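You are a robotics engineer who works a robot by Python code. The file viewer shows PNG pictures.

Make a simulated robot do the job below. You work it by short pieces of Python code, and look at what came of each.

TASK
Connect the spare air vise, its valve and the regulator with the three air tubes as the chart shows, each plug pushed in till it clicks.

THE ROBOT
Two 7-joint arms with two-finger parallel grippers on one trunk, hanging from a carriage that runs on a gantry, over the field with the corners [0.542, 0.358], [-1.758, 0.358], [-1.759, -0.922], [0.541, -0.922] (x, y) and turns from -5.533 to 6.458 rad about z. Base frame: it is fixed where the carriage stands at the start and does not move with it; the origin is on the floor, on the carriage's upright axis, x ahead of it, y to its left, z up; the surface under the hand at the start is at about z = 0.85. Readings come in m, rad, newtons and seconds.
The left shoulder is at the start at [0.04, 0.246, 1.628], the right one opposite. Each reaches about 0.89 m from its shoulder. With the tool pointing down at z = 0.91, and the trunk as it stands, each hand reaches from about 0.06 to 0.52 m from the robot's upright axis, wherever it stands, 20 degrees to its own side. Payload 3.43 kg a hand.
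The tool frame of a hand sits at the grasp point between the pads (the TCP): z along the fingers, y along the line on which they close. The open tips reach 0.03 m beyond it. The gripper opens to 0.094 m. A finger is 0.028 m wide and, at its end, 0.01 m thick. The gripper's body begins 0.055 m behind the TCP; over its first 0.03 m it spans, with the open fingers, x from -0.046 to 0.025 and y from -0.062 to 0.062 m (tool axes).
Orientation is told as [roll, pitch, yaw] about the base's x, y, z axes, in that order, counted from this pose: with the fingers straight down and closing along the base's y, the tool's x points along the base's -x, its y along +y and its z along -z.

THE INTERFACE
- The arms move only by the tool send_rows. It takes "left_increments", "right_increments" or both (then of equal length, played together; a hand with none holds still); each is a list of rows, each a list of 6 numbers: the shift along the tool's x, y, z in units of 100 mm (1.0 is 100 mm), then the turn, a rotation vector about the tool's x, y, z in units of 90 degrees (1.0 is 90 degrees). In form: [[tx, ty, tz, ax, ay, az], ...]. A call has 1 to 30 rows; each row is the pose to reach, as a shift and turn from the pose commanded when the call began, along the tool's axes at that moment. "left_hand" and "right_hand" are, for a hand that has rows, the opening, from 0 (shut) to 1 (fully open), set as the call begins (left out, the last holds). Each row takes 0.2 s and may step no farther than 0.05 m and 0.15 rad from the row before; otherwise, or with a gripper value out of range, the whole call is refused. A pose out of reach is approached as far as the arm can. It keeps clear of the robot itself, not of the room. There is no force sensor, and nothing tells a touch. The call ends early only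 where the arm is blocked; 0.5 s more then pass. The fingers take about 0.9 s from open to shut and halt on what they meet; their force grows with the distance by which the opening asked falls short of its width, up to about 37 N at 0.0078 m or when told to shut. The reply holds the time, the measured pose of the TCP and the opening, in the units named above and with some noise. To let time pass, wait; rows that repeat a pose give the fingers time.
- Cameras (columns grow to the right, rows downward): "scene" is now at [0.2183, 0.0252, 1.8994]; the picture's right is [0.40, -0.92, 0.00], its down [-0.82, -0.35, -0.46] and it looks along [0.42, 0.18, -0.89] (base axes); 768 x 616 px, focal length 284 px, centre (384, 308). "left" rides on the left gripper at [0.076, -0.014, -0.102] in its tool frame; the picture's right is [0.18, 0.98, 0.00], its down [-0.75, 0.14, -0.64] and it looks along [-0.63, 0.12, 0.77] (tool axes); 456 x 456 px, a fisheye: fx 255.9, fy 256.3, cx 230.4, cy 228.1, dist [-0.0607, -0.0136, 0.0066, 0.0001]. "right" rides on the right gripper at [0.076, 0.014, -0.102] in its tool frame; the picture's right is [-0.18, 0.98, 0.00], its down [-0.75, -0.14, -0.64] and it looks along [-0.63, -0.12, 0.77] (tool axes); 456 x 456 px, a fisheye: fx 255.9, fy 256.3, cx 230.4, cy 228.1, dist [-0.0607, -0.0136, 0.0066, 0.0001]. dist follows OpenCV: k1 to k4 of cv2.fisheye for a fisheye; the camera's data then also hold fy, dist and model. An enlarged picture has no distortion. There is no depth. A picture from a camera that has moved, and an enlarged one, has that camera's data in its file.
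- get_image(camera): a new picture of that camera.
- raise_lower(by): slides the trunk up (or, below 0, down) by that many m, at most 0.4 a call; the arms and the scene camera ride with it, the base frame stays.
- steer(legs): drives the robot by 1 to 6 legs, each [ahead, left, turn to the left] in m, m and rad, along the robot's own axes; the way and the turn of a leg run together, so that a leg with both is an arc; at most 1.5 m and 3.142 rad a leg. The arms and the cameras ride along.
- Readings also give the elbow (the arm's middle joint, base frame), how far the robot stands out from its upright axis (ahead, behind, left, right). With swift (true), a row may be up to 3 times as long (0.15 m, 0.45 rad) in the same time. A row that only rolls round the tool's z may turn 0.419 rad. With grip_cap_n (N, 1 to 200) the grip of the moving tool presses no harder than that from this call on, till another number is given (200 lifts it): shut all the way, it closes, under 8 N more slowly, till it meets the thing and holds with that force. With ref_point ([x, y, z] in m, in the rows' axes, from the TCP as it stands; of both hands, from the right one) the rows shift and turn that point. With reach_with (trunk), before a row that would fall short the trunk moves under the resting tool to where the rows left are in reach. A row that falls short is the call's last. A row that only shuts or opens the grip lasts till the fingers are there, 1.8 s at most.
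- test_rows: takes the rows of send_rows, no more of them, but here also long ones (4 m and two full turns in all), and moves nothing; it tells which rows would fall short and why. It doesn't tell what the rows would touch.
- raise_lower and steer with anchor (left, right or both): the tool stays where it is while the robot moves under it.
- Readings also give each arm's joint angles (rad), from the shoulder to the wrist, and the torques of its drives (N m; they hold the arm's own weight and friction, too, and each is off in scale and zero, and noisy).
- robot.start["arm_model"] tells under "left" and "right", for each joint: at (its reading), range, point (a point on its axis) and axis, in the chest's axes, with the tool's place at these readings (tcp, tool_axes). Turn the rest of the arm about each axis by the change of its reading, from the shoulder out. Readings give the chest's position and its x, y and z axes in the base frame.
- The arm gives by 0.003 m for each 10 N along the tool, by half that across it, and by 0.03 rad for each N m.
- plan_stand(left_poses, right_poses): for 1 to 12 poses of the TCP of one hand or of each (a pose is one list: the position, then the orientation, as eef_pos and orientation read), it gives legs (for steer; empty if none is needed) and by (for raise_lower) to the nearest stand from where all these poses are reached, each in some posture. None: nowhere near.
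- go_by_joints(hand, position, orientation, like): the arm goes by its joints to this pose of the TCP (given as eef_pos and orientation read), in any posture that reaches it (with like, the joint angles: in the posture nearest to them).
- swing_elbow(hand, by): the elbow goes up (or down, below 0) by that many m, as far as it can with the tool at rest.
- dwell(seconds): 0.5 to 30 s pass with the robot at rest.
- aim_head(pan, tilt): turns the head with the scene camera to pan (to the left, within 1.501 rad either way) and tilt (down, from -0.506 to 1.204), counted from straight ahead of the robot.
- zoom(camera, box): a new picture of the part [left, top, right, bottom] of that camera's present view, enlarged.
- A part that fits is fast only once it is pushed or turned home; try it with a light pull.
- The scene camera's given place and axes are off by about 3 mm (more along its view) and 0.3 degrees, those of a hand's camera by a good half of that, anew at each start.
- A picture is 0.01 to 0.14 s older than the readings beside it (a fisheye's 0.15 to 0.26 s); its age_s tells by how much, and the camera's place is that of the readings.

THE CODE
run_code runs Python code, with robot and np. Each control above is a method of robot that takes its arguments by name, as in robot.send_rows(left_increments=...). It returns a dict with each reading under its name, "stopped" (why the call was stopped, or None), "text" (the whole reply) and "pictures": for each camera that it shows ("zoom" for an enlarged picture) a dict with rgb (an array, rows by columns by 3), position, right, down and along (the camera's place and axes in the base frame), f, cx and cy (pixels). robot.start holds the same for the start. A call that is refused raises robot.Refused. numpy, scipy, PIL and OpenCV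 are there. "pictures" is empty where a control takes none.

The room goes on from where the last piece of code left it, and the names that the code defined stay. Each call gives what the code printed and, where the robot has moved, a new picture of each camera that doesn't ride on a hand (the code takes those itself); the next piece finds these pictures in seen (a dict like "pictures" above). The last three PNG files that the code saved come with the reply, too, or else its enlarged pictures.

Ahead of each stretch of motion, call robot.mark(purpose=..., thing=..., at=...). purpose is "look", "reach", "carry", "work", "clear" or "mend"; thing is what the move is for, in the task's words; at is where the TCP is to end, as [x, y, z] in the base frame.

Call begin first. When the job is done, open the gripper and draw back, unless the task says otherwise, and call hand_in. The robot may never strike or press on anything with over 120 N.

Request:
begin()

```text
The code runs in /workdir/runs/start0.
time: 0.0
left_eef_pos: [0.1951, 0.4959, 1.1446]
left_orientation: [-0.001, 0.001, 0.0]
left_width: 0.0943
left_joint angles: [-0.298, -0.091, 0.726, 2.037, 0.627, -1.794, -1.337]
left_joint torques: [1.64, 4.96, 1.06, 8.56, 0.05, -0.07, 0.08]
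left_elbow: [-0.0364, 0.235, 1.3002]
right_eef_pos: [0.5147, -0.0367, 1.2281]
right_orientation: [0.001, 0.0, 0.0]
right_width: 0.0939
right_joint angles: [0.405, -0.138, -0.45, 1.471, 0.182, -1.899, 0.293]
right_joint torques: [17.54, -5.17, -0.17, 9.1, -0.01, -0.05, -0.19]
right_elbow: [0.1975, -0.1858, 1.3314]
trunk travel left (down, up): [-0.781, 0.0]
robot x, y, heading: [0.0001, 0.003, -0.001]
stands out: [0.563, 0.112, 0.558, 0.311]
chest position: [-0.0007, 0.0, 1.6265]
chest axes: [[1.0, 0.0, 0.0], [0.0, 1.0, 0.0], [0.0, 0.0, 1.0]]
head pan, tilt: [0.408, 1.094]
at 0 s; pictures: scene
```

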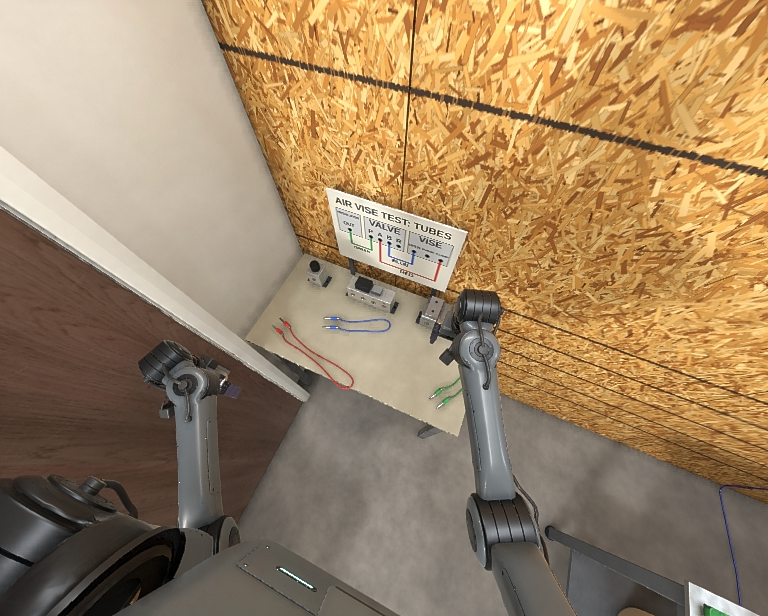

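```python
import numpy as np, cv2, json
from PIL import Image
print(robot.start.keys())
for k,v in robot.start.items():
    if k not in('pictures',): print(k, v)
print({k:v for k,v in robot.start['pictures']['scene'].items() if k!='rgb'})
def save(p,name):
    Image.fromarray(p['rgb']).save(name)
z=robot.zoom(camera='scene',box=[320,175,480,305]); save(z['pictures']['zoom'],'a.png')
print(z['text'])
z2=robot.zoom(camera='scene',box=[240,240,480,440]); save(z2['pictures']['zoom'],'b.png')
```

```text
dict_keys(['stopped', 'text', 'time', 'left_eef_pos', 'left_orientation', 'left_width', 'left_joint angles', 'left_joint torques', 'left_elbow', 'right_eef_pos', 'right_orientation', 'right_width', 'right_joint angles', 'right_joint torques', 'right_elbow', 'trunk travel left (down, up)', 'robot x, y, heading', 'stands out', 'chest position', 'chest axes', 'head pan, tilt', 'pictures', 'arm_model'])
stopped None
text time: 0.0
left_eef_pos: [0.1951, 0.4959, 1.1446]
left_orientation: [-0.001, 0.001, 0.0]
left_width: 0.0943
left_joint angles: [-0.298, -0.091, 0.726, 2.037, 0.627, -1.794, -1.337]
left_joint torques: [1.64, 4.96, 1.06, 8.56, 0.05, -0.07, 0.08]
left_elbow: [-0.0364, 0.235, 1.3002]
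right_eef_pos: [0.5147, -0.0367, 1.2281]
right_orientation: [0.001, 0.0, 0.0]
right_width: 0.0939
right_joint angles: [0.405, -0.138, -0.45, 1.471, 0.182, -1.899, 0.293]
right_joint torques: [17.54, -5.17, -0.17, 9.1, -0.01, -0.05, -0.19]
right_elbow: [0.1975, -0.1858, 1.3314]
trunk travel left (down, up): [-0.781, 0.0]
robot x, y, heading: [0.0001, 0.003, -0.001]
stands out: [0.563, 0.112, 0.558, 0.311]
chest position: [-0.0007, 0.0, 1.6265]
chest axes: [[1.0, 0.0, 0.0], [0.0, 1.0, 0.0], [0.0, 0.0, 1.0]]
head pan, tilt: [0.408, 1.094]
time 0.0
left_eef_pos [0.1951, 0.4959, 1.1446]
left_orientation [-0.001, 0.001, 0.0]
left_width 0.0943
left_joint angles [-0.298, -0.091, 0.726, 2.037, 0.627, -1.794, -1.337]
left_joint torques [1.64, 4.96, 1.06, 8.56, 0.05, -0.07, 0.08]
left_elbow [-0.0364, 0.235, 1.3002]
right_eef_pos [0.5147, -0.0367, 1.2281]
right_orientation [0.001, 0.0, 0.0]
right_width 0.0939
right_joint angles [0.405, -0.138, -0.45, 1.471, 0.182, -1.899, 0.293]
right_joint torques [17.54, -5.17, -0.17, 9.1, -0.01, -0.05, -0.19]
right_elbow [0.1975, -0.1858, 1.3314]
trunk travel left (down, up) [-0.781, 0.0]
robot x, y, heading [0.0001, 0.003, -0.001]
stands out [0.563, 0.112, 0.558, 0.311]
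chest position [-0.0007, 0.0, 1.6265]
chest axes [[1.0, 0.0, 0.0], [0.0, 1.0, 0.0], [0.0, 0.0, 1.0]]
head pan, tilt [0.408, 1.094]
arm_model {'left': {'at': [-0.29793, -0.09111, 0.72623, 2.0361, 0.62727, -1.79402, -1.33675], 'range': [[-1.15192, 2.96706], [-0.40143, 2.56563], [-2.56563, 2.56563], [0.03491, 2.51327], [-1.46608, 1.46608], [-2.00713, 2.00713], [-3.00197, 3.00197]], 'point': [[0.04, 0.1732, 0.0], [0.04, 0.2462, 0.0], [0.0103, 0.2369, -0.0967], [-0.0373, 0.236, -0.3312], [0.1778, 0.4216, -0.3109], [0.1954, 0.4958, -0.2936], [0.1954, 0.4958, -0.3486]], 'axis': [[0.0, -1.0, 0.0], [0.9559, 0.0, -0.2936], [0.2924, 0.0909, 0.952], [0.6548, -0.7446, -0.13], [-0.0514, -0.2154, 0.9752], [0.9727, -0.2319, 0.0], [0.0, 0.0, 1.0]], 'slides': [False, False, False, False, False, False, False], 'tcp': [0.1955, 0.4958, -0.4836], 'tool_axes': [[-1.0, 0.0, 0.0], [0.0, 1.0, 0.0], [0.0, 0.0, -1.0]]}, 'right': {'at': [0.40492, -0.13718, -0.45012, 1.47166, 0.18151, -1.89909, 0.29374], 'range': [[-1.15192, 2.96706], [-0.40143, 2.56563], [-2.56563, 2.56563], [0.03491, 2.51327], [-1.46608, 1.46608], [-2.00713, 2.00713], [-3.00197, 3.00197]], 'point': [[0.04, -0.1732, 0.0], [0.04, -0.2462, 0.0], [0.0797, -0.2323, -0.0925], [0.1974, -0.1864, -0.2956], [0.4444, -0.0582, -0.2355], [0.5153, -0.0368, -0.2102], [0.5153, -0.0368, -0.2652]], 'axis': [[0.0, -1.0, 0.0], [-0.9191, 0.0, -0.394], [0.3903, 0.1368, -0.9105], [0.4484, -0.8919, 0.0582], [0.3087, 0.0934, -0.9466], [0.2896, -0.9572, 0.0], [0.0001, 0.0001, -1.0]], 'slides': [False, False, False, False, False, False, False], 'tcp': [0.5153, -0.0368, -0.4002], 'tool_axes': [[-1.0, 0.0, -0.0001], [0.0, 1.0, 0.0001], [0.0001, 0.0001, -1.0]]}}
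{'position': array([0.2183, 0.0252, 1.8994]), 'right': array([ 0.397 , -0.9178,  0.    ]), 'down': array([-0.8157, -0.3529, -0.4584]), 'along': array([ 0.4207,  0.182 , -0.8888]), 'f': 283.9, 'cx': 384.0, 'cy': 308.0, 'age_s': 0.042}
4.74 times; it has an f, cx and cy of its own
at 0 s; pictures: a.png, b.png
```

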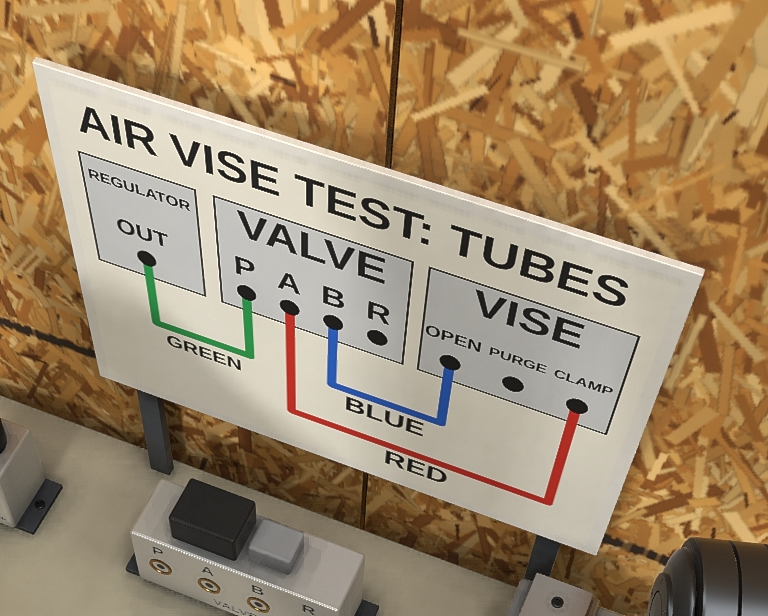

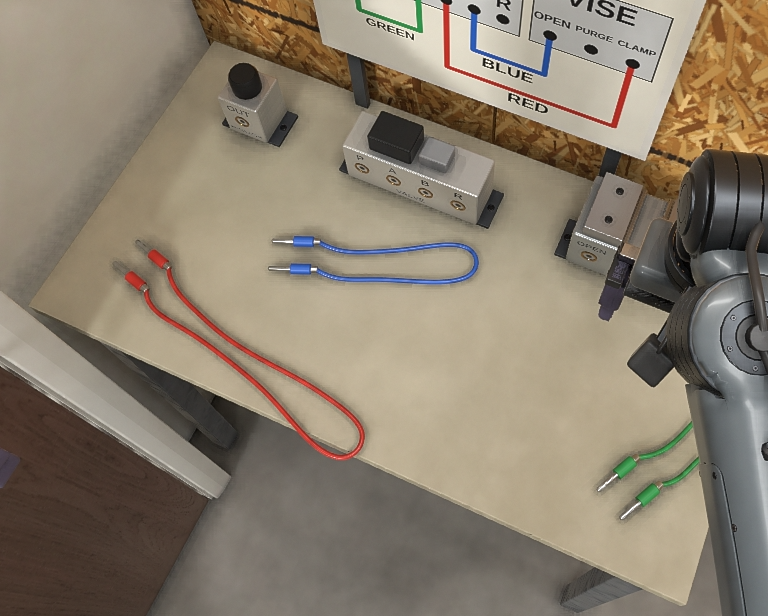

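```python
def zz(box,name,cam='scene'):
    r=robot.zoom(camera=cam,box=box); p=r['pictures']['zoom']; save(p,name); return p
def ray(p,u,v):
    if 'dist' in p and p['dist'] is not None and p.get('model','')!='' and np.any(p['dist']):
        K=np.array([[p['f'],0,p['cx']],[0,p.get('fy',p['f']),p['cy']],[0,0,1.]])
        x,y=cv2.fisheye.undistortPoints(np.array([[[u,v]]],float),K,np.array(p['dist'],float))[0,0]
    else:
        x,y=(u-p['cx'])/p['f'],(v-p['cy'])/p['f']
    d=np.array(p['along'])+x*np.array(p['right'])+y*np.array(p['down'])
    return np.array(p['position']),d/np.linalg.norm(d)
def hit(p,u,v,z=0.85):
    o,d=ray(p,u,v); return o+d*(z-o[2])/d[2]
def proj(p,X):
    d=np.array(X)-p['position']; c=np.array([d@p['right'],d@p['down'],d@p['along']])
    if 'dist' in p and p['dist'] is not None and np.any(p['dist']):
        K=np.array([[p['f'],0,p['cx']],[0,p.get('fy',p['f']),p['cy']],[0,0,1.]])
        return cv2.fisheye.projectPoints(c.reshape(1,1,3),np.zeros(3),np.zeros(3),K,np.array(p['dist'],float))[0][0,0]
    return np.array([p['cx']+p['f']*c[0]/c[2],p['cy']+p['f']*c[1]/c[2]])
pb=z2['pictures']['zoom']
print({k:v for k,v in pb.items() if k!='rgb'}, pb['rgb'].shape)
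for n,(u,v) in dict(c1=(30,305),c2=(213,42),c3=(688,605),r1=(137,280),r2=(158,258),b1=(300,269),b2=(303,241),g1=(626,466),g2=(648,493),rloop=(345,458),bloop=(478,262),regb=(266,143),valvb1=(345,176),valvb2=(478,226),viseb=(566,262)).items():
    print(n,hit(pb,u,v).round(3))
s1=zz([295,250,405,320],'a.png'); s2=zz([265,300,365,360],'b.png'); s3=zz([400,280,500,420],'c.png')
```

```text
{'position': array([0.2183, 0.0252, 1.8994]), 'right': array([ 0.397 , -0.9178,  0.    ]), 'down': array([-0.8157, -0.3529, -0.4584]), 'along': array([ 0.4207,  0.182 , -0.8888]), 'f': 874.4, 'cx': 457.9, 'cy': 209.4, 'age_s': 0.042} (616, 768, 3)
c1 [0.372 0.687 0.85 ]
c2 [0.828 0.689 0.85 ]
c3 [ 0.368 -0.185  0.85 ]
r1 [0.455 0.581 0.85 ]
r2 [0.493 0.573 0.85 ]
b1 [0.553 0.394 0.85 ]
b2 [0.59 0.41 0.85]
g1 [ 0.483 -0.075  0.85 ]
g2 [ 0.464 -0.108  0.85 ]
rloop [0.36  0.231 0.85 ]
bloop [0.654 0.185 0.85 ]
regb [0.704 0.529 0.85 ]
valvb1 [0.701 0.403 0.85 ]
valvb2 [0.703 0.206 0.85 ]
viseb [0.7   0.079 0.85 ]
at 0 s; pictures: a.png, b.png, c.png
```

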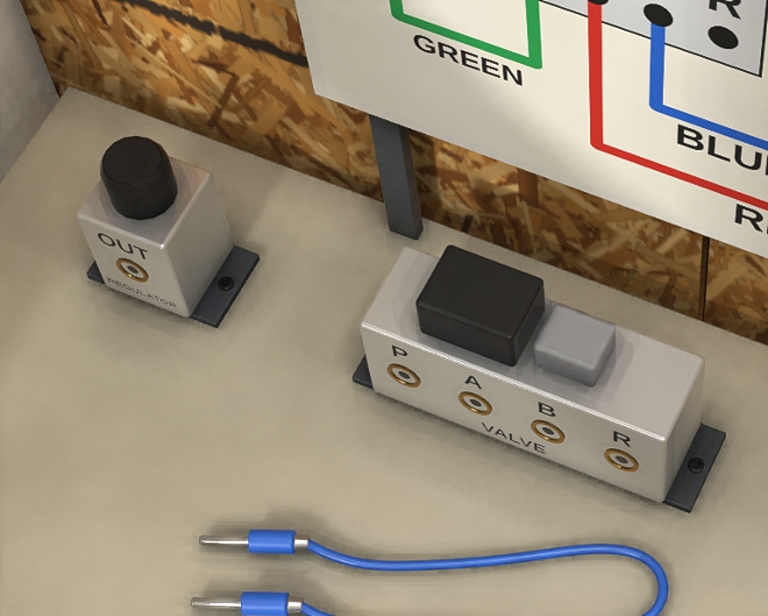

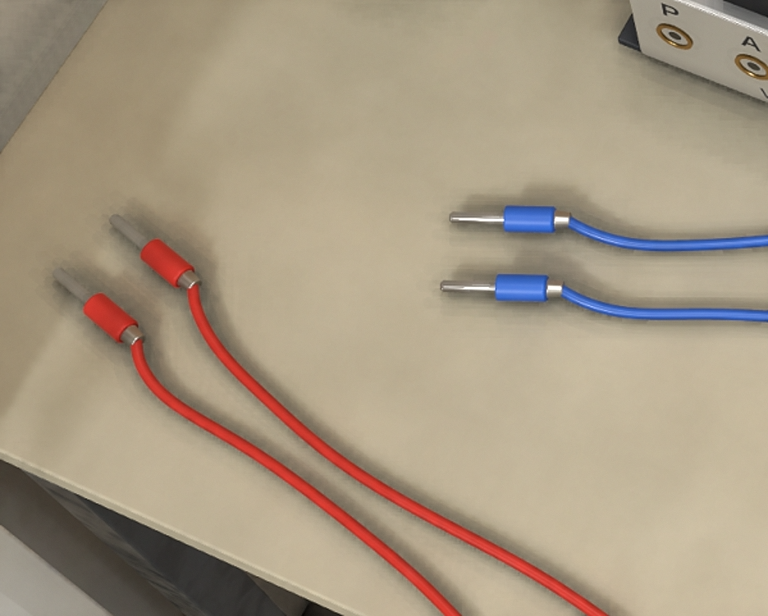

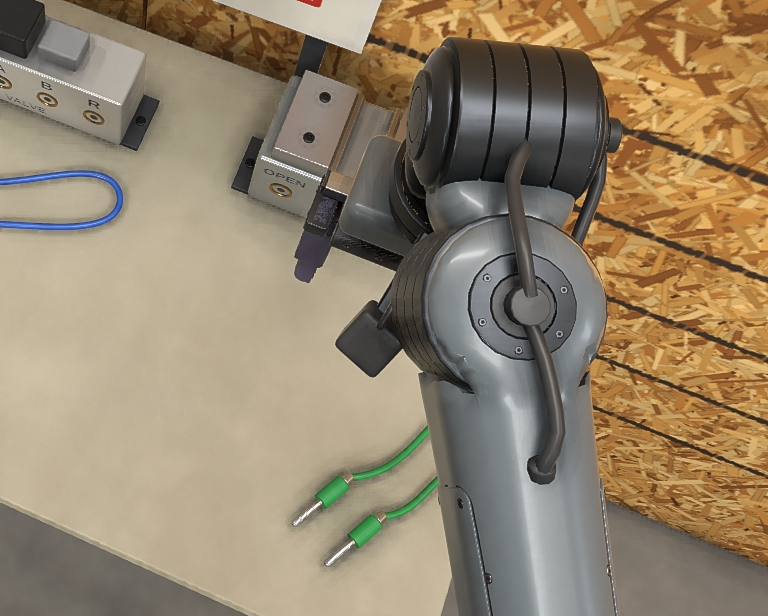

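```python
r=robot.get_image(camera='right'); pr0=r['pictures']['right']; save(pr0,'a.png')
print({k:v for k,v in pr0.items() if k!='rgb'})
r=robot.get_image(camera='left'); pl0=r['pictures']['left']; save(pl0,'b.png')
print(r['text'])
```

```text
{'position': array([ 0.4398, -0.0218,  1.3311]), 'right': array([ 1.843e-01,  9.829e-01, -8.000e-04]), 'down': array([ 0.754 , -0.1408,  0.6416]), 'along': array([ 0.6305, -0.1189, -0.767 ]), 'f': 255.9, 'cx': 230.4, 'cy': 228.1, 'fy': 256.3, 'dist': array([-0.0607, -0.0136,  0.0066,  0.0001]), 'model': 'fisheye', 'age_s': 0.221}
taken
at 0 s; pictures: a.png, b.png
```

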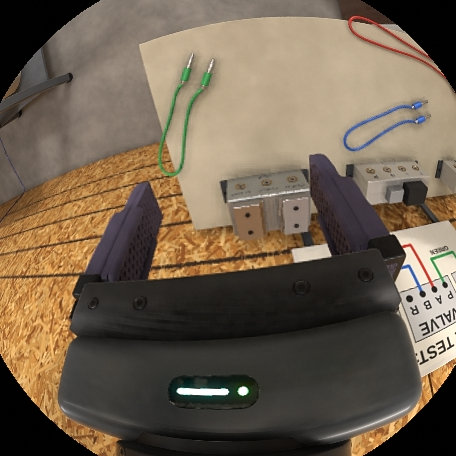

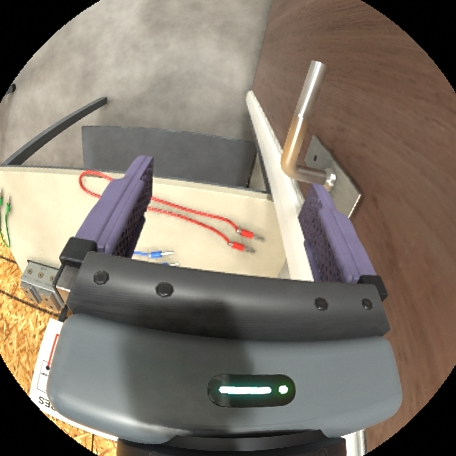

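```python
h1=zz([210,150,320,250],'a.png','right'); h2=zz([335,85,456,215],'b.png','right'); h3=zz([145,35,245,185],'c.png','right')
for h in (h1,h2,h3): print({k:v for k,v in h.items() if k!='rgb'},h['rgb'].shape)
```

```text
{'position': array([ 0.4398, -0.0218,  1.3311]), 'right': array([ 1.843e-01,  9.829e-01, -8.000e-04]), 'down': array([ 0.754 , -0.1408,  0.6416]), 'along': array([ 0.6305, -0.1189, -0.767 ]), 'f': 976.8, 'cx': 80.7, 'cy': 346.8, 'age_s': 0.221} (456, 456, 3)
{'position': array([ 0.4398, -0.0218,  1.3311]), 'right': array([ 1.843e-01,  9.829e-01, -8.000e-04]), 'down': array([ 0.754 , -0.1408,  0.6416]), 'along': array([ 0.6305, -0.1189, -0.767 ]), 'f': 218.2, 'cx': -12.1, 'cy': 467.7, 'age_s': 0.221} (456, 456, 3)
{'position': array([ 0.4398, -0.0218,  1.3311]), 'right': array([ 1.843e-01,  9.829e-01, -8.000e-04]), 'down': array([ 0.754 , -0.1408,  0.6416]), 'along': array([ 0.6305, -0.1189, -0.767 ]), 'f': 501.8, 'cx': 328.7, 'cy': 541.4, 'age_s': 0.221} (456, 456, 3)
at 0 s; pictures: a.png, b.png, c.png
```

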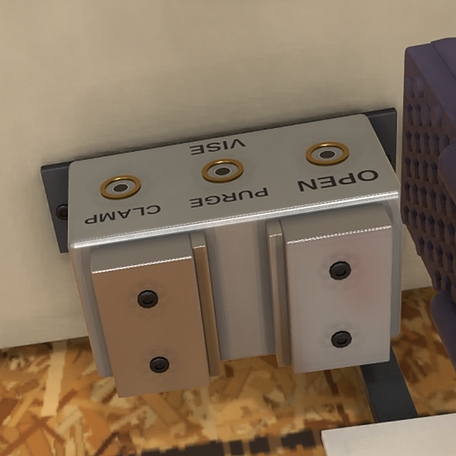

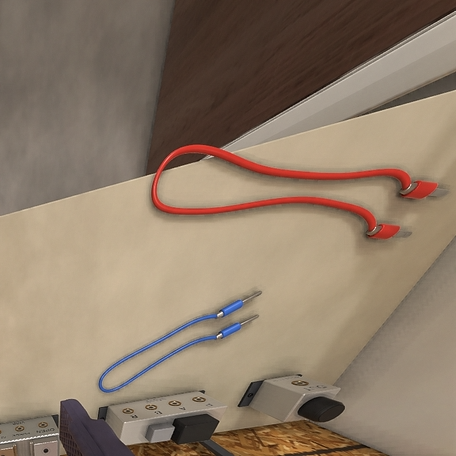

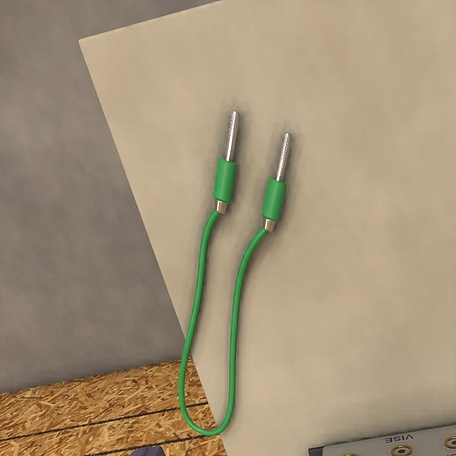

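```python
def tri(obs):
    A=np.zeros((3,3));b=np.zeros(3);R=[]
    for p,u,v in obs:
        o,d=ray(p,u,v);M=np.eye(3)-np.outer(d,d);A+=M;b+=M@o;R.append((o,M))
    X=np.linalg.solve(A,b)
    return X,[round(float(np.linalg.norm(M@(X-o)))*1000,2) for o,M in R]
np.set_printoptions(precision=4,suppress=True)
print('OPEN',tri([(s3,280,190),(h1,327,154)]))
print('screw',tri([(s3,309,137),(h1,340,270)]),tri([(s3,325,97),(h1,342,339)]))
print('g1tip',tri([(s3,294,524),(h3,287,132)]),'g2tip',tri([(s3,326,565),(h3,236,110)]))
print('g1 sl',tri([(s3,332,491),(h3,274,200)]),'g2 sl',tri([(s3,366,530),(h3,225,180)]))
print('corner',tri([(pb,688,605),(h3,79,40)]))
print('bl1tip',tri([(s2,441,286),(h2,261,292)]),'bl2tip',tri([(s2,450,217),(h2,258,317)]))
def zat(X,cam,name,half=None,p=None):
    if p is None: p=robot.get_image(camera=cam)['pictures'][cam]
    u,v=proj(p,X); H,W=p['rgb'].shape[:2]
    if half is None: half=W/12
    hx,hy=half,half*H/W
    u=min(max(u,hx),W-hx); v=min(max(v,hy),H-hy)
    return zz([float(u-hx),float(v-hy),float(u+hx),float(v+hy)],name,cam)
h4=zat([0.70,0.31,0.885],'right','a.png')
h5=zat([0.70,0.56,0.885],'right','b.png',half=20)
h6=zat([0.57,0.41,0.86],'right','c.png',half=25)
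```

```text
OPEN (array([0.6971, 0.0542, 0.8964]), [0.44, 0.44])
screw (array([0.7221, 0.0469, 0.9601]), [1.09, 1.09]) (array([0.7632, 0.0468, 0.9613]), [1.12, 1.12])
g1tip (array([ 0.4398, -0.0527,  0.869 ]), [0.18, 0.18]) g2tip (array([ 0.4215, -0.0862,  0.8627]), [0.64, 0.64])
g1 sl (array([ 0.4777, -0.0728,  0.8631]), [0.3, 0.3]) g2 sl (array([ 0.4588, -0.1064,  0.8651]), [0.98, 0.98])
corner (array([ 0.3671, -0.1831,  0.85  ]), [1.64, 1.64])
bl1tip (array([0.5341, 0.4294, 0.8582]), [0.76, 0.76]) bl2tip (array([0.5716, 0.4446, 0.8584]), [0.12, 0.12])
at 0 s; pictures: a.png, b.png, c.png
```

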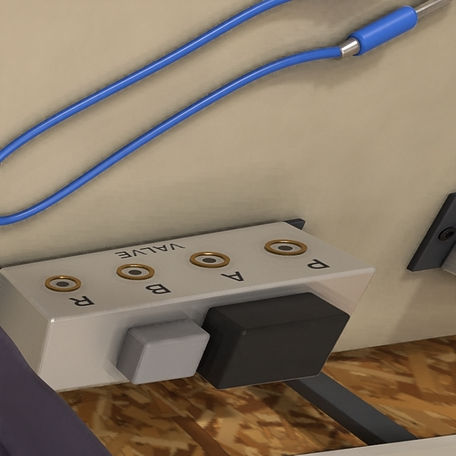

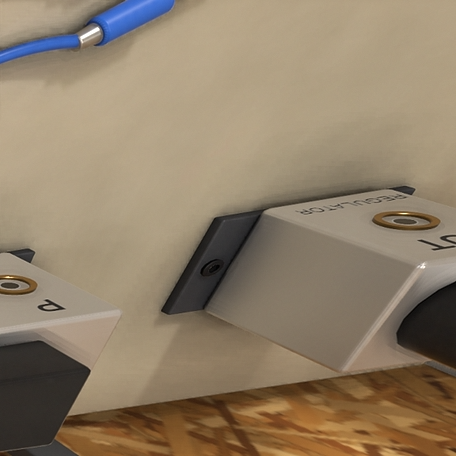

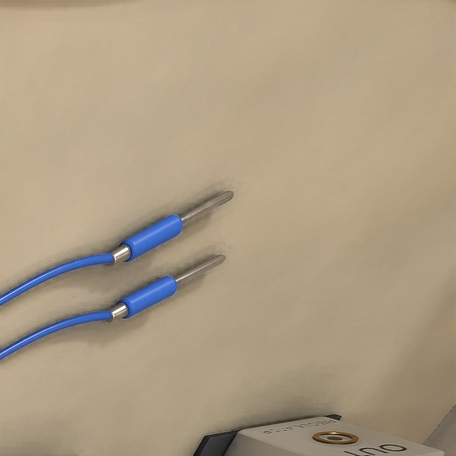

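```python
P0={}
for n,a,b in [('P',(403,375),(286,247)),('A',(475,403),(210,260)),('B',(547,431),(136,272)),('R',(621,460),(63,283))]:
    P0[n],e=tri([(s1,*a),(h4,*b)]); print(n,P0[n],e)
P0['OUT'],e=tri([(s1,132,270),(h5,405,221)]); print(P0['OUT'],e)
print('reg corner',tri([(s1,161,253),(h5,423,265)]))
print('valve corner',tri([(s1,361,324),(h4,375,268)]),tri([(s1,666,439),(h4,52,318)]))
for n,(u,v) in dict(OPEN=(327,154),PURGE=(222,171),CLAMP=(121,187)).items():
    o,d=ray(h1,u,v); print(n,o+d*(0.8964-o[2])/d[2])
for n,a,b in [('b1 tip',(441,286),(233,194)),('b1 sl f',(496,287),(180,222)),('b1 sl b',(547,288),(128,248)),('b1 end',(562,289),(113,257)),('b2 tip',(450,217),(225,257)),('b2 sl f',(504,219),(174,283)),('b2 sl b',(555,219),(127,307)),('b2 end',(569,219),(112,314))]:
    print(n,tri([(s2,*a),(h6,*b)]))
l1=zat([0.47,0.58,0.86],'left','a.png',half=28)
s4=zat([0.47,0.58,0.86],'scene','b.png',half=32)
s5=zat([0.46,-0.09,0.86],'scene','c.png',half=32)
```

```text
P [0.6982 0.3724 0.8953] [1.13, 1.13]
A [0.6975 0.3254 0.8967] [0.87, 0.87]
B [0.6973 0.2795 0.8969] [0.79, 0.79]
R [0.6967 0.233  0.8972] [0.93, 0.93]
[0.6996 0.5549 0.8937] [1.12, 1.12]
reg corner (array([0.699 , 0.5241, 0.934 ]), [0.53, 0.53])
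valve corner (array([0.6995, 0.3955, 0.9348]), [1.35, 1.35]) (array([0.6979, 0.2074, 0.9376]), [2.04, 2.04])
OPEN [0.6967 0.0544 0.8964]
PURGE [0.6966 0.0021 0.8964]
CLAMP [ 0.6964 -0.0494  0.8964]
b1 tip (array([0.5336, 0.4287, 0.8601]), [0.61, 0.61])
b1 sl f (array([0.5429, 0.401 , 0.8635]), [1.06, 1.06])
b1 sl b (array([0.5529, 0.3771, 0.8614]), [1.65, 1.65])
b1 end (array([0.5562, 0.3701, 0.8607]), [1.19, 1.19])
b2 tip (array([0.5699, 0.4438, 0.8597]), [0.99, 0.99])
b2 sl f (array([0.5793, 0.4162, 0.8621]), [1.03, 1.03])
b2 sl b (array([0.5892, 0.3913, 0.863 ]), [1.46, 1.46])
b2 end (array([0.5929, 0.3854, 0.8603]), [1.6, 1.6])
at 0 s; pictures: a.png, b.png, c.png
```

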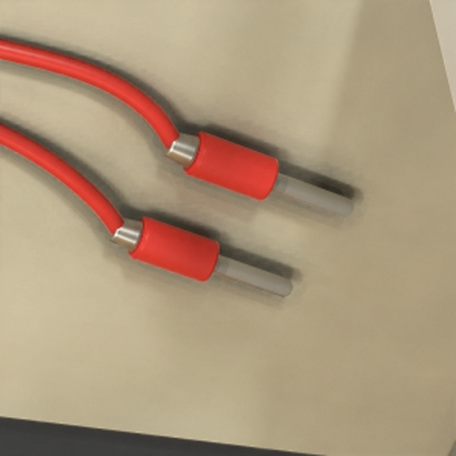

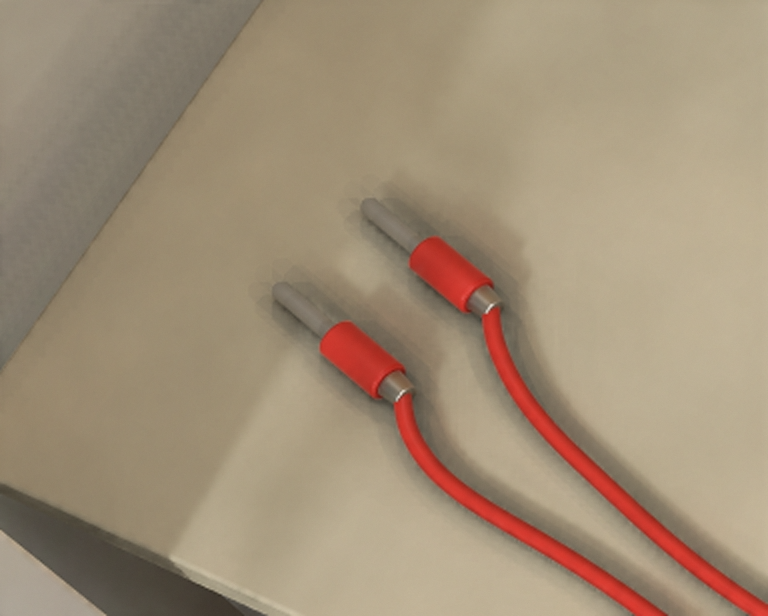

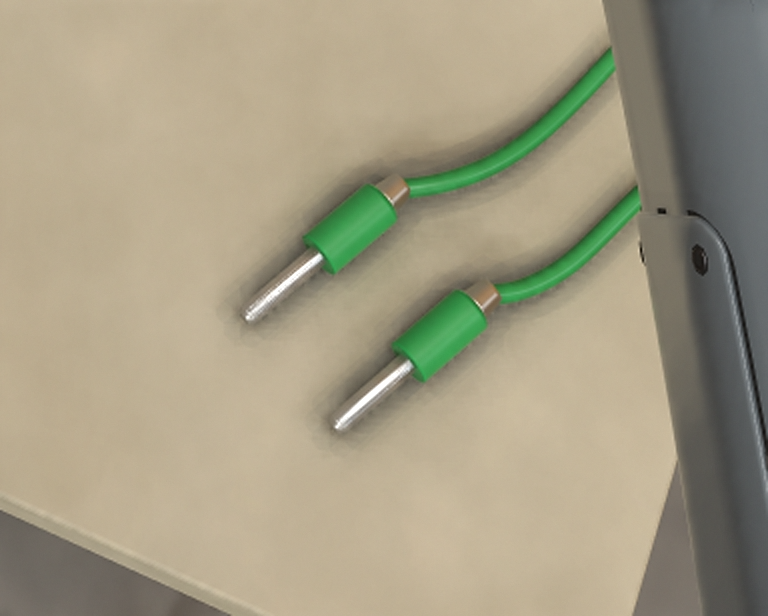

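```python
ps=robot.start['pictures']['scene']; pa=z['pictures']['zoom']
def hitp(p,u,v,ax,val):
    o,d=ray(p,u,v); return o+d*(val-o[ax])/d[ax]
print('door frame foot',hit(ps,309,399,0),hit(ps,303,403,0),'door foot',hit(ps,240,515,0),hit(pl0,250,93,0),hit(pl0,265,20,0))
print('post foot',hit(s1,405,237,0.853))
xb=hit(s1,405,237,0.853)[0]
for uv in [(34,60),(703,271),(100,375),(597,553)]: print('board',hitp(pa,*uv,0,xb-0.005))
print('board tri',tri([(pa,597,553),(h1,322,430)]))
yd=hit(ps,240,515,0)[1]
for uv in [(330,180),(310,135),(360,200)]: print('handle base',hitp(pl0,*uv,1,yd))
zh=hitp(pl0,330,180,1,yd)[2]
for uv in [(290,168),(317,65)]: print('lever',hit(pl0,*uv,zh))
print('knob top',tri([(s1,135,160),(h2,322,411)]))
print('black box',tri([(s1,416,302),(h4,351,314)]),tri([(s1,513,338),(h4,238,328)]))
for n,a,b in [('r1 tip',(276,287),(354,209)),('r1 sl f',(333,337),(273,179)),('r1 sl b',(389,384),(195,154)),('r1 end',(403,394),(174,149)),('r2 tip',(365,202),(293,289)),('r2 sl f',(423,252),(214,261)),('r2 sl b',(479,298),(139,238)),('r2 end',(491,308),(118,233))]:
    print(n,tri([(s4,*a),(l1,*b)]))
def polylen(p,pts,z=0.856):
    X=np.array([hit(p,*q,z) for q in pts]); return np.linalg.norm(np.diff(X,axis=0),axis=1).sum(),X[:,:2]
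print('green',polylen(h3,[(217,213),(205,240),(196,300),(183,370),(181,405),(190,425),(208,433),(225,422),(232,390),(235,310),(245,260),(267,231)]))
print('blue',polylen(pb,[(318,270),(340,278),(400,281),(455,281),(472,273),(477,260),(470,248),(450,244),(400,248),(350,251),(320,243)]))
print('red',polylen(pb,[(147,291),(155,310),(200,338),(250,378),(290,425),(320,452),(342,458),(360,447),(360,425),(330,397),(270,365),(215,330),(178,292),(168,268)]))
```

```text
door frame foot [0.318  0.5962 0.    ] [0.2811 0.6189 0.    ] door foot [-0.3647  0.6312  0.    ] [0.2966 0.6109 0.    ] [-0.1135  0.6007  0.    ]
post foot [0.8105 0.4304 0.853 ]
board [0.8055 0.4694 1.3045]
board [0.8055 0.0306 1.3034]
board [0.8055 0.4718 0.9834]
board [0.8055 0.0307 0.9832]
board tri (array([0.8086, 0.0323, 0.9771]), [1.69, 1.69])
handle base [0.2369 0.6312 0.9811]
handle base [0.2176 0.6312 0.8637]
handle base [0.2161 0.6312 1.056 ]
lever [0.2337 0.5748 0.9811]
lever [0.1042 0.5706 0.9811]
knob top (array([0.7384, 0.5634, 0.9475]), [3.8, 3.8])
black box (array([0.7076, 0.3616, 0.9676]), [1.69, 1.69]) (array([0.7096, 0.3043, 0.9628]), [2.37, 2.37])
r1 tip (array([0.4638, 0.6213, 0.8515]), [0.66, 0.66])
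r1 sl f (array([0.4556, 0.593 , 0.8524]), [0.86, 0.86])
r1 sl b (array([0.4485, 0.5663, 0.8539]), [0.46, 0.46])
r1 end (array([0.447 , 0.5595, 0.8548]), [0.6, 0.6])
r2 tip (array([0.5025, 0.6114, 0.8512]), [0.74, 0.74])
r2 sl f (array([0.4942, 0.5828, 0.8518]), [0.77, 0.77])
r2 sl b (array([0.4871, 0.5563, 0.853 ]), [0.32, 0.32])
r2 end (array([0.4849, 0.5493, 0.8548]), [0.74, 0.74])
green (np.float64(0.4213443375243565), array([[ 0.4782, -0.1201],
       [ 0.4943, -0.1359],
       [ 0.5366, -0.1592],
       [ 0.5937, -0.1934],
       [ 0.6272, -0.2085],
       [ 0.6498, -0.2075],
       [ 0.6619, -0.1923],
       [ 0.6532, -0.1709],
       [ 0.6216, -0.1533],
       [ 0.5508, -0.128 ],
       [ 0.5144, -0.1078],
       [ 0.4975, -0.0841]]))
blue (np.float64(0.44351547597626406), array([[0.5591, 0.3702],
       [0.5604, 0.3389],
       [0.5873, 0.2661],
       [0.6154, 0.2011],
       [0.6344, 0.1853],
       [0.6539, 0.1865],
       [0.6662, 0.2016],
       [0.661 , 0.2281],
       [0.6297, 0.286 ],
       [0.5997, 0.3443],
       [0.5944, 0.3857]]))
red (np.float64(0.7275564258602354), array([[0.4461, 0.5577],
       [0.4281, 0.5342],
       [0.4187, 0.4625],
       [0.3988, 0.3799],
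       [0.3676, 0.3077],
       [0.3536, 0.2602],
       [0.3577, 0.2334],
       [0.3775, 0.2197],
       [0.4007, 0.2312],
       [0.4166, 0.2794],
       [0.4229, 0.3654],
       [0.4352, 0.4508],
       [0.4607, 0.5205],
       [0.4843, 0.5502]]))
at 0 s; pictures: none, as the robot has not moved
```

```python
f1=zz([280,165,400,300],'a.png','left'); f2=zz([50,140,180,300],'b.png','left'); f3=zz([130,330,260,430],'c.png','scene')
```

```text
at 0 s; pictures: a.png, b.png, c.png
```

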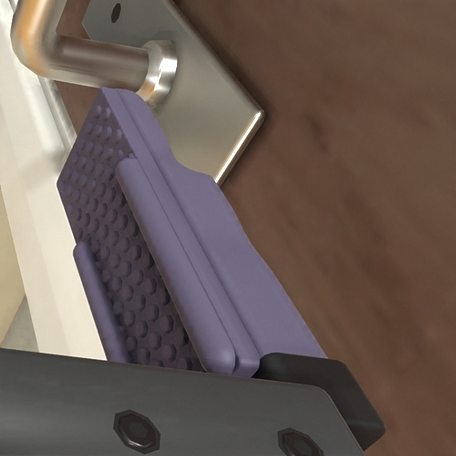

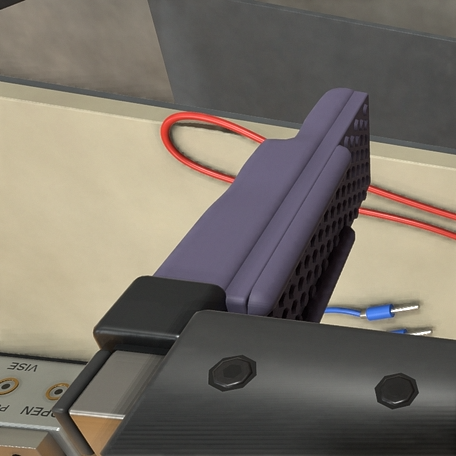

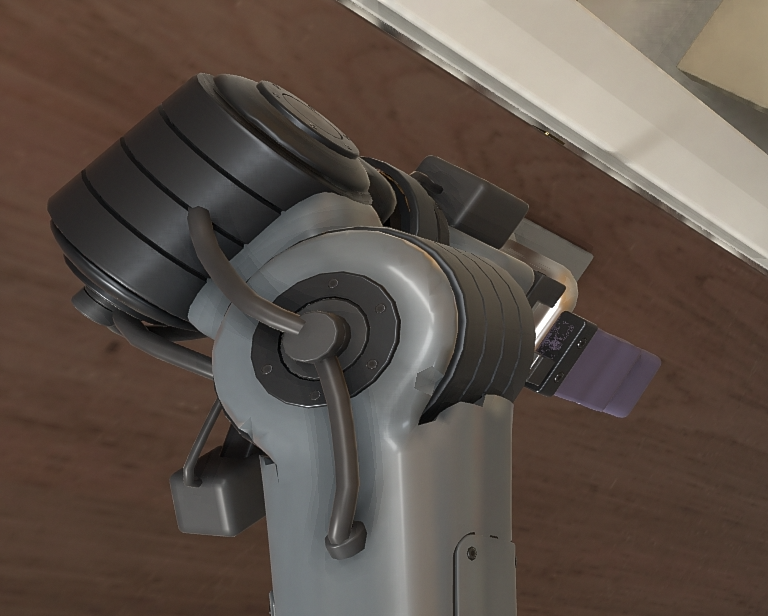

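```python
from scipy.spatial.transform import Rotation as Rot
R0=np.diag([-1.,1,-1])
def Rm(o): return Rot.from_euler('xyz',o).as_matrix()@R0
def rpy(R): return Rot.from_matrix(R@R0.T).as_euler('xyz')
S=robot.start
pL=np.array(S['left_eef_pos']); RL=Rm(S['left_orientation'])
def tool_hit(p,u,v,pos,R,ax,val):
    o,d=ray(p,u,v); o=R.T@(o-pos); d=R.T@d; return o+d*(val-o[ax])/d[ax]
for uv in [(100,90),(57,183),(120,162),(76,248),(215,372)]: print(uv,tool_hit(f1,*uv,pL,RL,1,0.0472))
for uv in [(367,95),(370,185),(350,152),(354,232),(265,312)]: print(uv,tool_hit(f2,*uv,pL,RL,1,-0.0472))
for uv in [(105,87),(135,92),(180,165),(212,177),(325,352)]: print(uv,tool_hit(f1,*uv,pL,RL,0,0.014))
AM=S['arm_model']
def fk(side,q):
    m=AM[side]; T=np.eye(4); pts=[]
    for i in range(7):
        a=np.array(m['axis'][i]);a/=np.linalg.norm(a);pt=np.array(m['point'][i])
        pts.append((T@np.r_[pt,1])[:3])
        Ri=Rot.from_rotvec(a*(q[i]-m['at'][i])).as_matrix();Ti=np.eye(4);Ti[:3,:3]=Ri;Ti[:3,3]=pt-Ri@pt;T=T@Ti
    return (T@np.r_[m['tcp'],1])[:3],T[:3,:3]@np.array(m['tool_axes']).T,np.array(pts)
for s in('left','right'):
    p,R,pts=fk(s,AM[s]['at']); print(np.linalg.norm(np.diff(np.vstack([pts,p]),axis=0),axis=1))
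def ori(yaw,tilt): return [0.,-np.radians(tilt),np.radians(yaw)]
print(Rm(ori(0,20)))
for tilt in (0,15,25):
    L=[[0.675,0.555,0.918]+ori(0,tilt),[0.675,0.325,0.918]+ori(0,tilt),[0.45,0.58,0.885]+ori(75,tilt),[0.55,0.39,0.885]+ori(110,tilt),[0.48,-0.07,0.885]+ori(152,tilt),[0.675,-0.05,0.918]+ori(0,tilt)]
    r=robot.plan_stand(left_poses=L); print(tilt,r['text'])
    r=robot.plan_stand(left_poses=L[:4],right_poses=L[4:]+[L[3]]); print(tilt,r['text'])
```

```text
(100, 90) [0.0141 0.0472 0.0251]
(57, 183) [-0.0116  0.0472  0.0253]
(120, 162) [0.0102 0.0472 0.004 ]
(76, 248) [-0.0128  0.0472  0.0038]
(215, 372) [ 0.0092  0.0472 -0.0447]
(367, 95) [ 0.013  -0.0472  0.0276]
(370, 185) [-0.015  -0.0472  0.0287]
(350, 152) [ 0.0061 -0.0472  0.0108]
(354, 232) [-0.0184 -0.0472  0.011 ]
(265, 312) [ 0.0053 -0.0472 -0.0408]
(105, 87) [0.014  0.049  0.0271]
(135, 92) [0.014  0.056  0.0272]
(180, 165) [0.014  0.0564 0.0003]
(212, 177) [ 0.014   0.0619 -0.0021]
(325, 352) [ 0.014   0.0622 -0.0428]
[0.073  0.1016 0.2393 0.2848 0.0782 0.055  0.135 ]
[0.073  0.1016 0.2392 0.2847 0.0783 0.055  0.135 ]
[[-0.9397  0.      0.342 ]
 [ 0.      1.      0.    ]
 [-0.342   0.     -0.9397]]
0 legs: [[0.15, 0.0, 0.0], [0.0, 0.0, -0.262]]
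by: -0.4
0 legs: [[0.225, 0.225, 0.0]]
by: -0.3
15 legs: [[0.3, 0.0, 0.0]]
by: -0.2
15 legs: [[0.15, 0.225, 0.0]]
by: -0.4
25 legs: [[0.3, -0.075, 0.0]]
by: -0.2
25 legs: [[0.225, 0.3, 0.0]]
by: -0.2
at 0 s; pictures: scene
```

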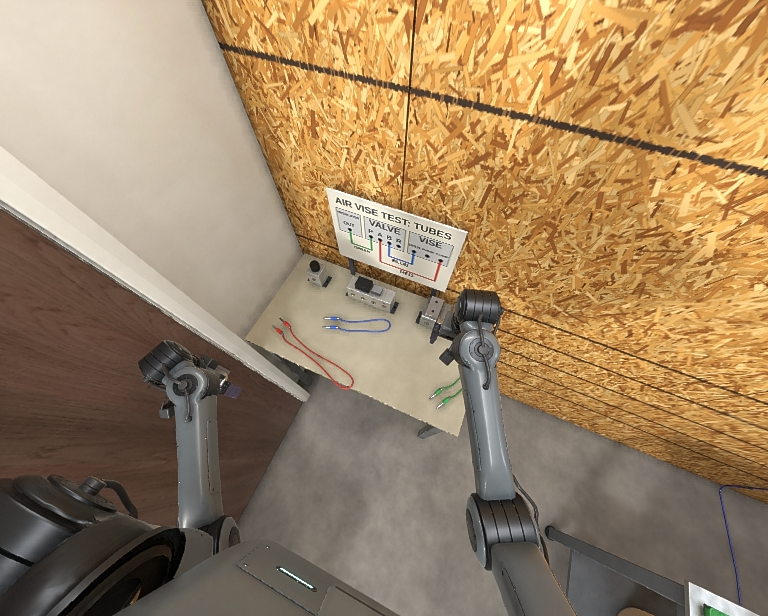

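```python
from scipy.optimize import least_squares
def ik(side,pos,R,stand,q0=None,q2=0.0,w2=0.02):
    cx,cy,cz=stand
    rng=np.array(AM[side]['range']); tgt=np.array(pos)-np.array([cx,cy,cz])
    def res(q):
        p,Rr,_=fk(side,q)
        return np.r_[(p-tgt)*10,Rot.from_matrix(Rr@R.T).as_rotvec()*2,w2*(q[1]-q2),w2*0.3*q[4]]
    sh=np.array(AM[side]['point'][1]); az=np.arctan2(*(tgt-sh)[[1,0]]); yaw=rpy(R)[2]
    sg=1 if side=='left' else -1
    if q0 is None: q0=np.array([0.4,0,sg*az,1.3,0,-1.5,sg*(yaw-az)])
    q0=np.clip(q0,rng[:,0]+0.02,rng[:,1]-0.02)
    s=least_squares(res,q0,bounds=(rng[:,0]+0.01,rng[:,1]-0.01))
    p,Rr,pts=fk(side,s.x)
    return s.x,np.linalg.norm(p-tgt)+0.1*np.linalg.norm(Rot.from_matrix(Rr@R.T).as_rotvec()),pts+np.array([cx,cy,cz])
T=15
poses=dict(b2=([0.587,0.395,0.885],110),b1=([0.55,0.38,0.885],110),r2=([0.488,0.56,0.885],75),r1=([0.45,0.57,0.885],75),g1=([0.487,-0.078,0.885],152),g2=([0.5,-0.05,0.885],-110),
 OUT=([0.675,0.555,0.922],0),P=([0.675,0.372,0.922],0),A=([0.675,0.325,0.922],0),B=([0.675,0.279,0.922],0),OPEN=([0.675,0.054,0.922],0),CLAMP=([0.675,-0.049,0.922],0))
for stand in [(0.25,0.15,1.38),(0.25,0.05,1.38)]:
    print(stand)
    for side,names in (('left',['b2','B','b1','OPEN','r2','A','r1','CLAMP','g2','OUT']),('right',['b1','b2','B','OPEN','CLAMP','g1','P','g2'])):
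        for n in names:
            q,e,pts=ik(side,poses[n][0],Rm(ori(poses[n][1],T)),stand)
            print(side,n,q.round(2),round(e,4),pts[3].round(2))
```

```text
(0.25, 0.15, 1.38)
left b2 [-0.19  0.12 -0.11  1.94 -0.46 -1.89  2.49] 0.0 [0.26 0.43 1.04]
left B [-0.05  0.12 -0.36  1.93 -0.17 -1.6   0.55] 0.0 [0.3  0.43 1.04]
left b1 [-0.28  0.12 -0.14  2.02 -0.51 -1.9   2.58] 0.0 [0.23 0.43 1.05]
left OPEN [ 0.32 -0.08 -0.93  1.51  0.01 -1.61  0.93] 0.0 [0.41 0.35 1.07]
left r2 [-0.6   0.07  0.33  2.18 -0.09 -1.49  1.17] 0.0 [0.12 0.43 1.09]
left A [-0.11  0.09 -0.22  1.97 -0.13 -1.58  0.36] 0.0 [0.28 0.42 1.04]
left r1 [-0.68 -0.04  0.4   2.22  0.02 -1.43  0.96] 0.0 [0.1  0.39 1.1 ]
left CLAMP [ 0.46 -0.32 -1.01  1.15 -0.1  -1.52  1.14] 0.0 [0.44 0.26 1.11]
left g2 [-0.06 -0.28 -0.88  1.5  -0.05 -1.54 -1.  ] 0.0 [0.29 0.28 1.06]
left OUT [ 0.02 -0.13  0.49  1.89  0.17 -1.61 -0.68] 0.0 [0.32 0.37 1.04]
right b1 [ 1.03 -0.32 -1.77  1.1  -1.08 -0.3   0.97] 0.0 [0.55 0.04 1.22]
right b2 [ 0.98 -0.39 -1.62  0.85 -1.12 -0.34  0.75] 0.0 [0.54 0.06 1.21]
right B [ 0.36 -0.15 -0.97  1.41 -0.01 -1.59  0.99] 0.0 [ 0.42 -0.02  1.08]
right OPEN [ 0.    0.13 -0.47  1.9  -0.17 -1.61  0.66] 0.0 [ 0.32 -0.13  1.04]
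right CLAMP [-0.14  0.06 -0.14  1.98 -0.09 -1.58  0.24] 0.0 [ 0.28 -0.11  1.04]
right g1 [-0.45 -0.04 -0.01  2.13  0.22 -1.92 -2.87] 0.0 [ 0.17 -0.08  1.06]
right P [ 0.5  -0.38 -1.02  1.04 -0.13 -1.49  1.19] 0.0 [0.45 0.06 1.12]
right g2 [-0.39  0.12 -0.21  2.11 -0.61 -1.9   2.76] 0.0 [ 0.19 -0.13  1.06]
(0.25, 0.05, 1.38)
left b2 [-0.22  0.13  0.14  1.94 -0.42 -1.82  2.21] 0.0 [0.25 0.34 1.05]
left B [-0.15  0.02 -0.05  1.99 -0.03 -1.58  0.09] 0.0 [0.27 0.3  1.04]
left b1 [-0.33  0.12  0.13  2.04 -0.44 -1.81  2.26] 0.0 [0.21 0.34 1.05]
left OPEN [ 0.17  0.08 -0.74  1.75 -0.07 -1.62  0.81] 0.0 [0.37 0.3  1.05]
left r2 [-0.36 -0.1   0.69  2.03  0.04 -1.49  0.6 ] 0.0 [0.19 0.28 1.05]
left A [-0.15 -0.04  0.09  1.99  0.06 -1.58 -0.15] 0.0 [0.27 0.29 1.04]
left r1 [-0.33 -0.21  0.83  2.07  0.05 -1.46  0.43] 0.0 [0.2  0.25 1.06]
left CLAMP [ 0.32 -0.08 -0.94  1.5   0.01 -1.61  0.93] 0.0 [0.41 0.24 1.07]
left g2 [-0.21 -0.13 -0.76  1.78  0.08 -1.62 -1.28] 0.0 [0.24 0.23 1.05]
left OUT [ 0.19 -0.06  0.78  1.72  0.04 -1.62 -0.83] 0.0 [0.38 0.3  1.05]
right b1 [ 0.61 -0.39 -1.25  0.94 -0.91 -0.83  0.32] 0.0434 [ 0.47 -0.04  1.14]
right b2 [ 0.68 -0.39 -1.28  0.89 -0.86 -0.74  0.3 ] 0.0603 [ 0.49 -0.04  1.15]
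right B [ 0.53 -0.39 -1.01  1.01 -0.3  -1.47  1.36] 0.0026 [ 0.46 -0.04  1.13]
right OPEN [ 0.18  0.07 -0.76  1.73 -0.05 -1.62  0.82] 0.0 [ 0.37 -0.2   1.05]
right CLAMP [-0.    0.13 -0.46  1.9  -0.17 -1.61  0.65] 0.0 [ 0.32 -0.23  1.04]
right g1 [-0.43 -0.03 -0.28  2.09  0.12 -1.88 -2.51] 0.0 [ 0.18 -0.18  1.06]
right P [ 0.6  -0.39 -1.18  0.99 -0.39 -1.23  1.61] 0.0664 [ 0.47 -0.04  1.14]
right g2 [-0.24  0.12 -0.54  1.99 -0.49 -1.98  2.95] 0.0 [ 0.24 -0.22  1.05]
at 0 s; pictures: none, as the robot has not moved
```

```python
T=12
last=robot.start
def upd(r):
    global last
    if 'left_eef_pos' in r: last=r
    return r
def pose(side,r=None):
    r=r or last
    return np.array(r[side+'_eef_pos']),Rm(r[side+'_orientation'])
def show(r=None):
    r=r or last
    print('t',r['time'],'stopped',r['stopped'],'stand',r['robot x, y, heading'],r['chest position'])
    for s in('left','right'):
        print(s,r[s+'_eef_pos'],np.degrees(r[s+'_orientation']).round(2),'w',r[s+'_width'],'q',r[s+'_joint angles'],'elb',r[s+'_elbow'])
def dense(p0,o0,wps,blend=0.03,N=400):
    # polyline through waypoints (pos,rpy), corners rounded; returns dense samples
    P=[np.r_[p0,o0]]+[np.r_[p,o] for p,o in wps]
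    W=np.array([1,1,1,1/3,1/3,1/3])
    def ln(d): return max(np.linalg.norm(d[:3]),np.linalg.norm(d[3:])/3)
    out=[P[0]]
    for i in range(1,len(P)):
        if i<len(P)-1:
            a,b,c=P[i-1],P[i],P[i+1]; l1,l2=ln(b-a),ln(c-b)
            s=b-(b-a)*min(blend/l1,0.5); e=b+(c-b)*min(blend/l2,0.5)
            out+=list(np.linspace(out[-1],s,60)[1:])
            out+=[(1-t)**2*s+2*t*(1-t)*b+t*t*e for t in np.linspace(0,1,40)[1:]]
        else: out+=list(np.linspace(out[-1],P[i],60)[1:])
    out=np.array(out); s=np.r_[0,np.cumsum([ln(d) for d in np.diff(out,axis=0)])]
    return out,s
def mkrows(side,wps,step=0.04,n=None,blend=0.04,start=None,yaw0=None):
    p0,Rs=start if start is not None else pose(side)
    o0=rpy(Rs)
    if yaw0 is not None: o0[2]+=2*np.pi*np.round((yaw0-o0[2])/(2*np.pi))
    D,s=dense(p0,o0,wps,blend)
    L=s[-1]
    if n is None: n=max(2,int(np.ceil(L/step))+2)
    v=np.ones(n); 
    if n>=5: v[0]=v[-1]=0.35; v[1]=v[-2]=0.75
    elif n>=3: v[0]=v[-1]=0.6
    ss=np.cumsum(v)/v.sum()*L
    rows=[]
    for t in ss:
        x=np.array([np.interp(t,s,D[:,k]) for k in range(6)])
        rows.append(np.r_[Rs.T@(x[:3]-p0)*10,Rot.from_matrix(Rs.T@Rm(x[3:])).as_rotvec()/(np.pi/2)].tolist())
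    return rows
OFF=np.array([0.28,0.147,-0.24])
hoverL=np.array([0.586,0.397,1.0]); parkR=np.array([0.60,-0.27,1.02])
for yw,tl in((50,25),(55,30),(40,20)):
    print(ik('right',parkR,Rm(ori(yw,tl)),(0.28,0.15,1.386))[:2])
print(ik('left',hoverL,Rm(ori(110,T)),(0.28,0.15,1.386))[:2])
rl=mkrows('left',[(hoverL-OFF,ori(110,T))]); n=len(rl)
rr=mkrows('right',[(parkR-OFF,ori(50,25))],n=n)
print(n,robot.test_rows(left_increments=rl,right_increments=rr)['text'])
```

```text
(array([ 0.1944, -0.3914,  0.9992,  2.2218,  0.0846, -1.9971, -1.9272]), np.float64(0.027084418258876822))
(array([ 0.2054, -0.3914,  1.007 ,  2.1985,  0.1856, -1.9971, -2.0948]), np.float64(0.038998784527660035))
(array([ 0.1635, -0.3757,  0.9623,  2.2455, -0.0001, -1.9971, -1.662 ]), np.float64(0.013469321339815515))
(array([-0.3039,  0.244 , -0.1849,  2.331 , -0.0021, -1.9971,  2.1644]), np.float64(0.022115010044434967))
19 left hand would fall short: row 6, 7, 8, 9, 10, 11, 12, 13, 14, 15, 16, 17, 18, 19 (row 6: the arm would meet the robot's body; short by 0.011 m and 0.07 rad; another posture of the arm reaches the last pose; with reach_with the robot looks for a place from which the rows are in reach)
right hand would fall short: row 4, 5, 6, 7, 8, 9, 10, 11, 12, 13, 14, 15, 16, 17, 18, 19 (row 4: the arm would meet the robot's body; short by 0.023 m and 0.052 rad; another posture of the arm reaches the last pose; with reach_with the robot looks for a place from which the rows are in reach)
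at 0 s; pictures: scene
```

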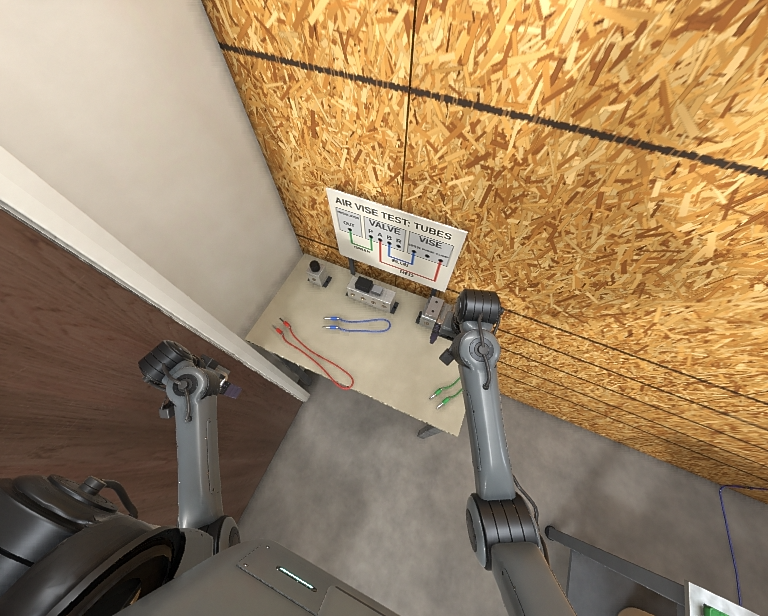

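```python
def longrows(side,wps,off=np.zeros(3)):
    p0,Rs=pose(side)
    return [np.r_[Rs.T@(np.array(p)-off-p0)*10,Rot.from_matrix(Rs.T@Rm(o)).as_rotvec()/(np.pi/2)].tolist() for p,o in wps]
def PP(n,dz=0,dx=0,T=12):
    p,y=poses[n]; return (np.array(p)+[dx,0,dz],ori(y,T))
for off in [(0.22,0.1,-0.2),(0.28,0.1,-0.15),(0.2,0.15,-0.25)]:
    off=np.array(off); print('==',off)
    seq=[PP('b2',0.07),PP('b2'),PP('B',0.02,-0.06),PP('B'),PP('b1',0.07),PP('b1'),PP('OPEN',0.02,-0.06),PP('OPEN'),PP('r2',0.07),PP('r2'),PP('A',0.02,-0.06),PP('A'),PP('r1',0.07),PP('r1'),PP('CLAMP',0.02,-0.06),PP('CLAMP')]
    try: print(robot.test_rows(left_increments=longrows('left',seq,off))['text'])
    except Exception as e: print(e)
    seq=[([0.58,-0.3,0.98],ori(35,15)),PP('g1',0.07),PP('g1'),([0.55,0.1,0.96],ori(80,12)),PP('P',0.02,-0.06),PP('P')]
    try: print(robot.test_rows(right_increments=longrows('right',seq,off))['text'])
    except Exception as e: print(e)
```

```text
== [ 0.22  0.1  -0.2 ]
left hand would fall short: row 7, 8, 9, 15, 16 (row 7: the arm would meet the other arm; short by 0.02 m and 0.105 rad; the last pose is in reach with the trunk moved by -0.4 m; with reach_with the robot looks for a place from which the rows are in reach)
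right hand would fall short: row 1, 2, 3, 4, 5, 6 (row 1: the arm would meet the robot's body; short by 0.334 m and 0.541 rad; no clear posture reaches the last pose from here; with reach_with the robot looks for a place from which the rows are in reach)
== [ 0.28  0.1  -0.15]
left hand would fall short: row 13, 15 (row 13: the arm would meet the robot's body; short by 0.087 m and 0.349 rad; the last pose is in reach with the trunk moved by -0.4 m; with reach_with the robot looks for a place from which the rows are in reach)
right hand would fall short: row 1, 2, 3, 4, 5, 6 (row 1: the arm would meet the robot's body; short by 0.359 m and 0.559 rad; no clear posture reaches the last pose from here; with reach_with the robot looks for a place from which the rows are in reach)
== [ 0.2   0.15 -0.25]
left hand would fall short: row 1, 5, 7, 8, 9, 15, 16 (row 1: joint 6 at its end (1 is at the shoulder); short by 0.021 m and 0.122 rad; no clear posture reaches the last pose from here; with reach_with the robot looks for a place from which the rows are in reach)
right hand would fall short: row 1, 2, 3, 4, 5, 6 (row 1: the arm would meet the robot's body; short by 0.383 m and 0.593 rad; no clear posture reaches the last pose from here; it does with the tool turned by [0.262, 0.0, 0.052] rad about the base axes; with reach_with the robot looks for a place from which the rows are in reach)
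at 0 s; pictures: scene
```

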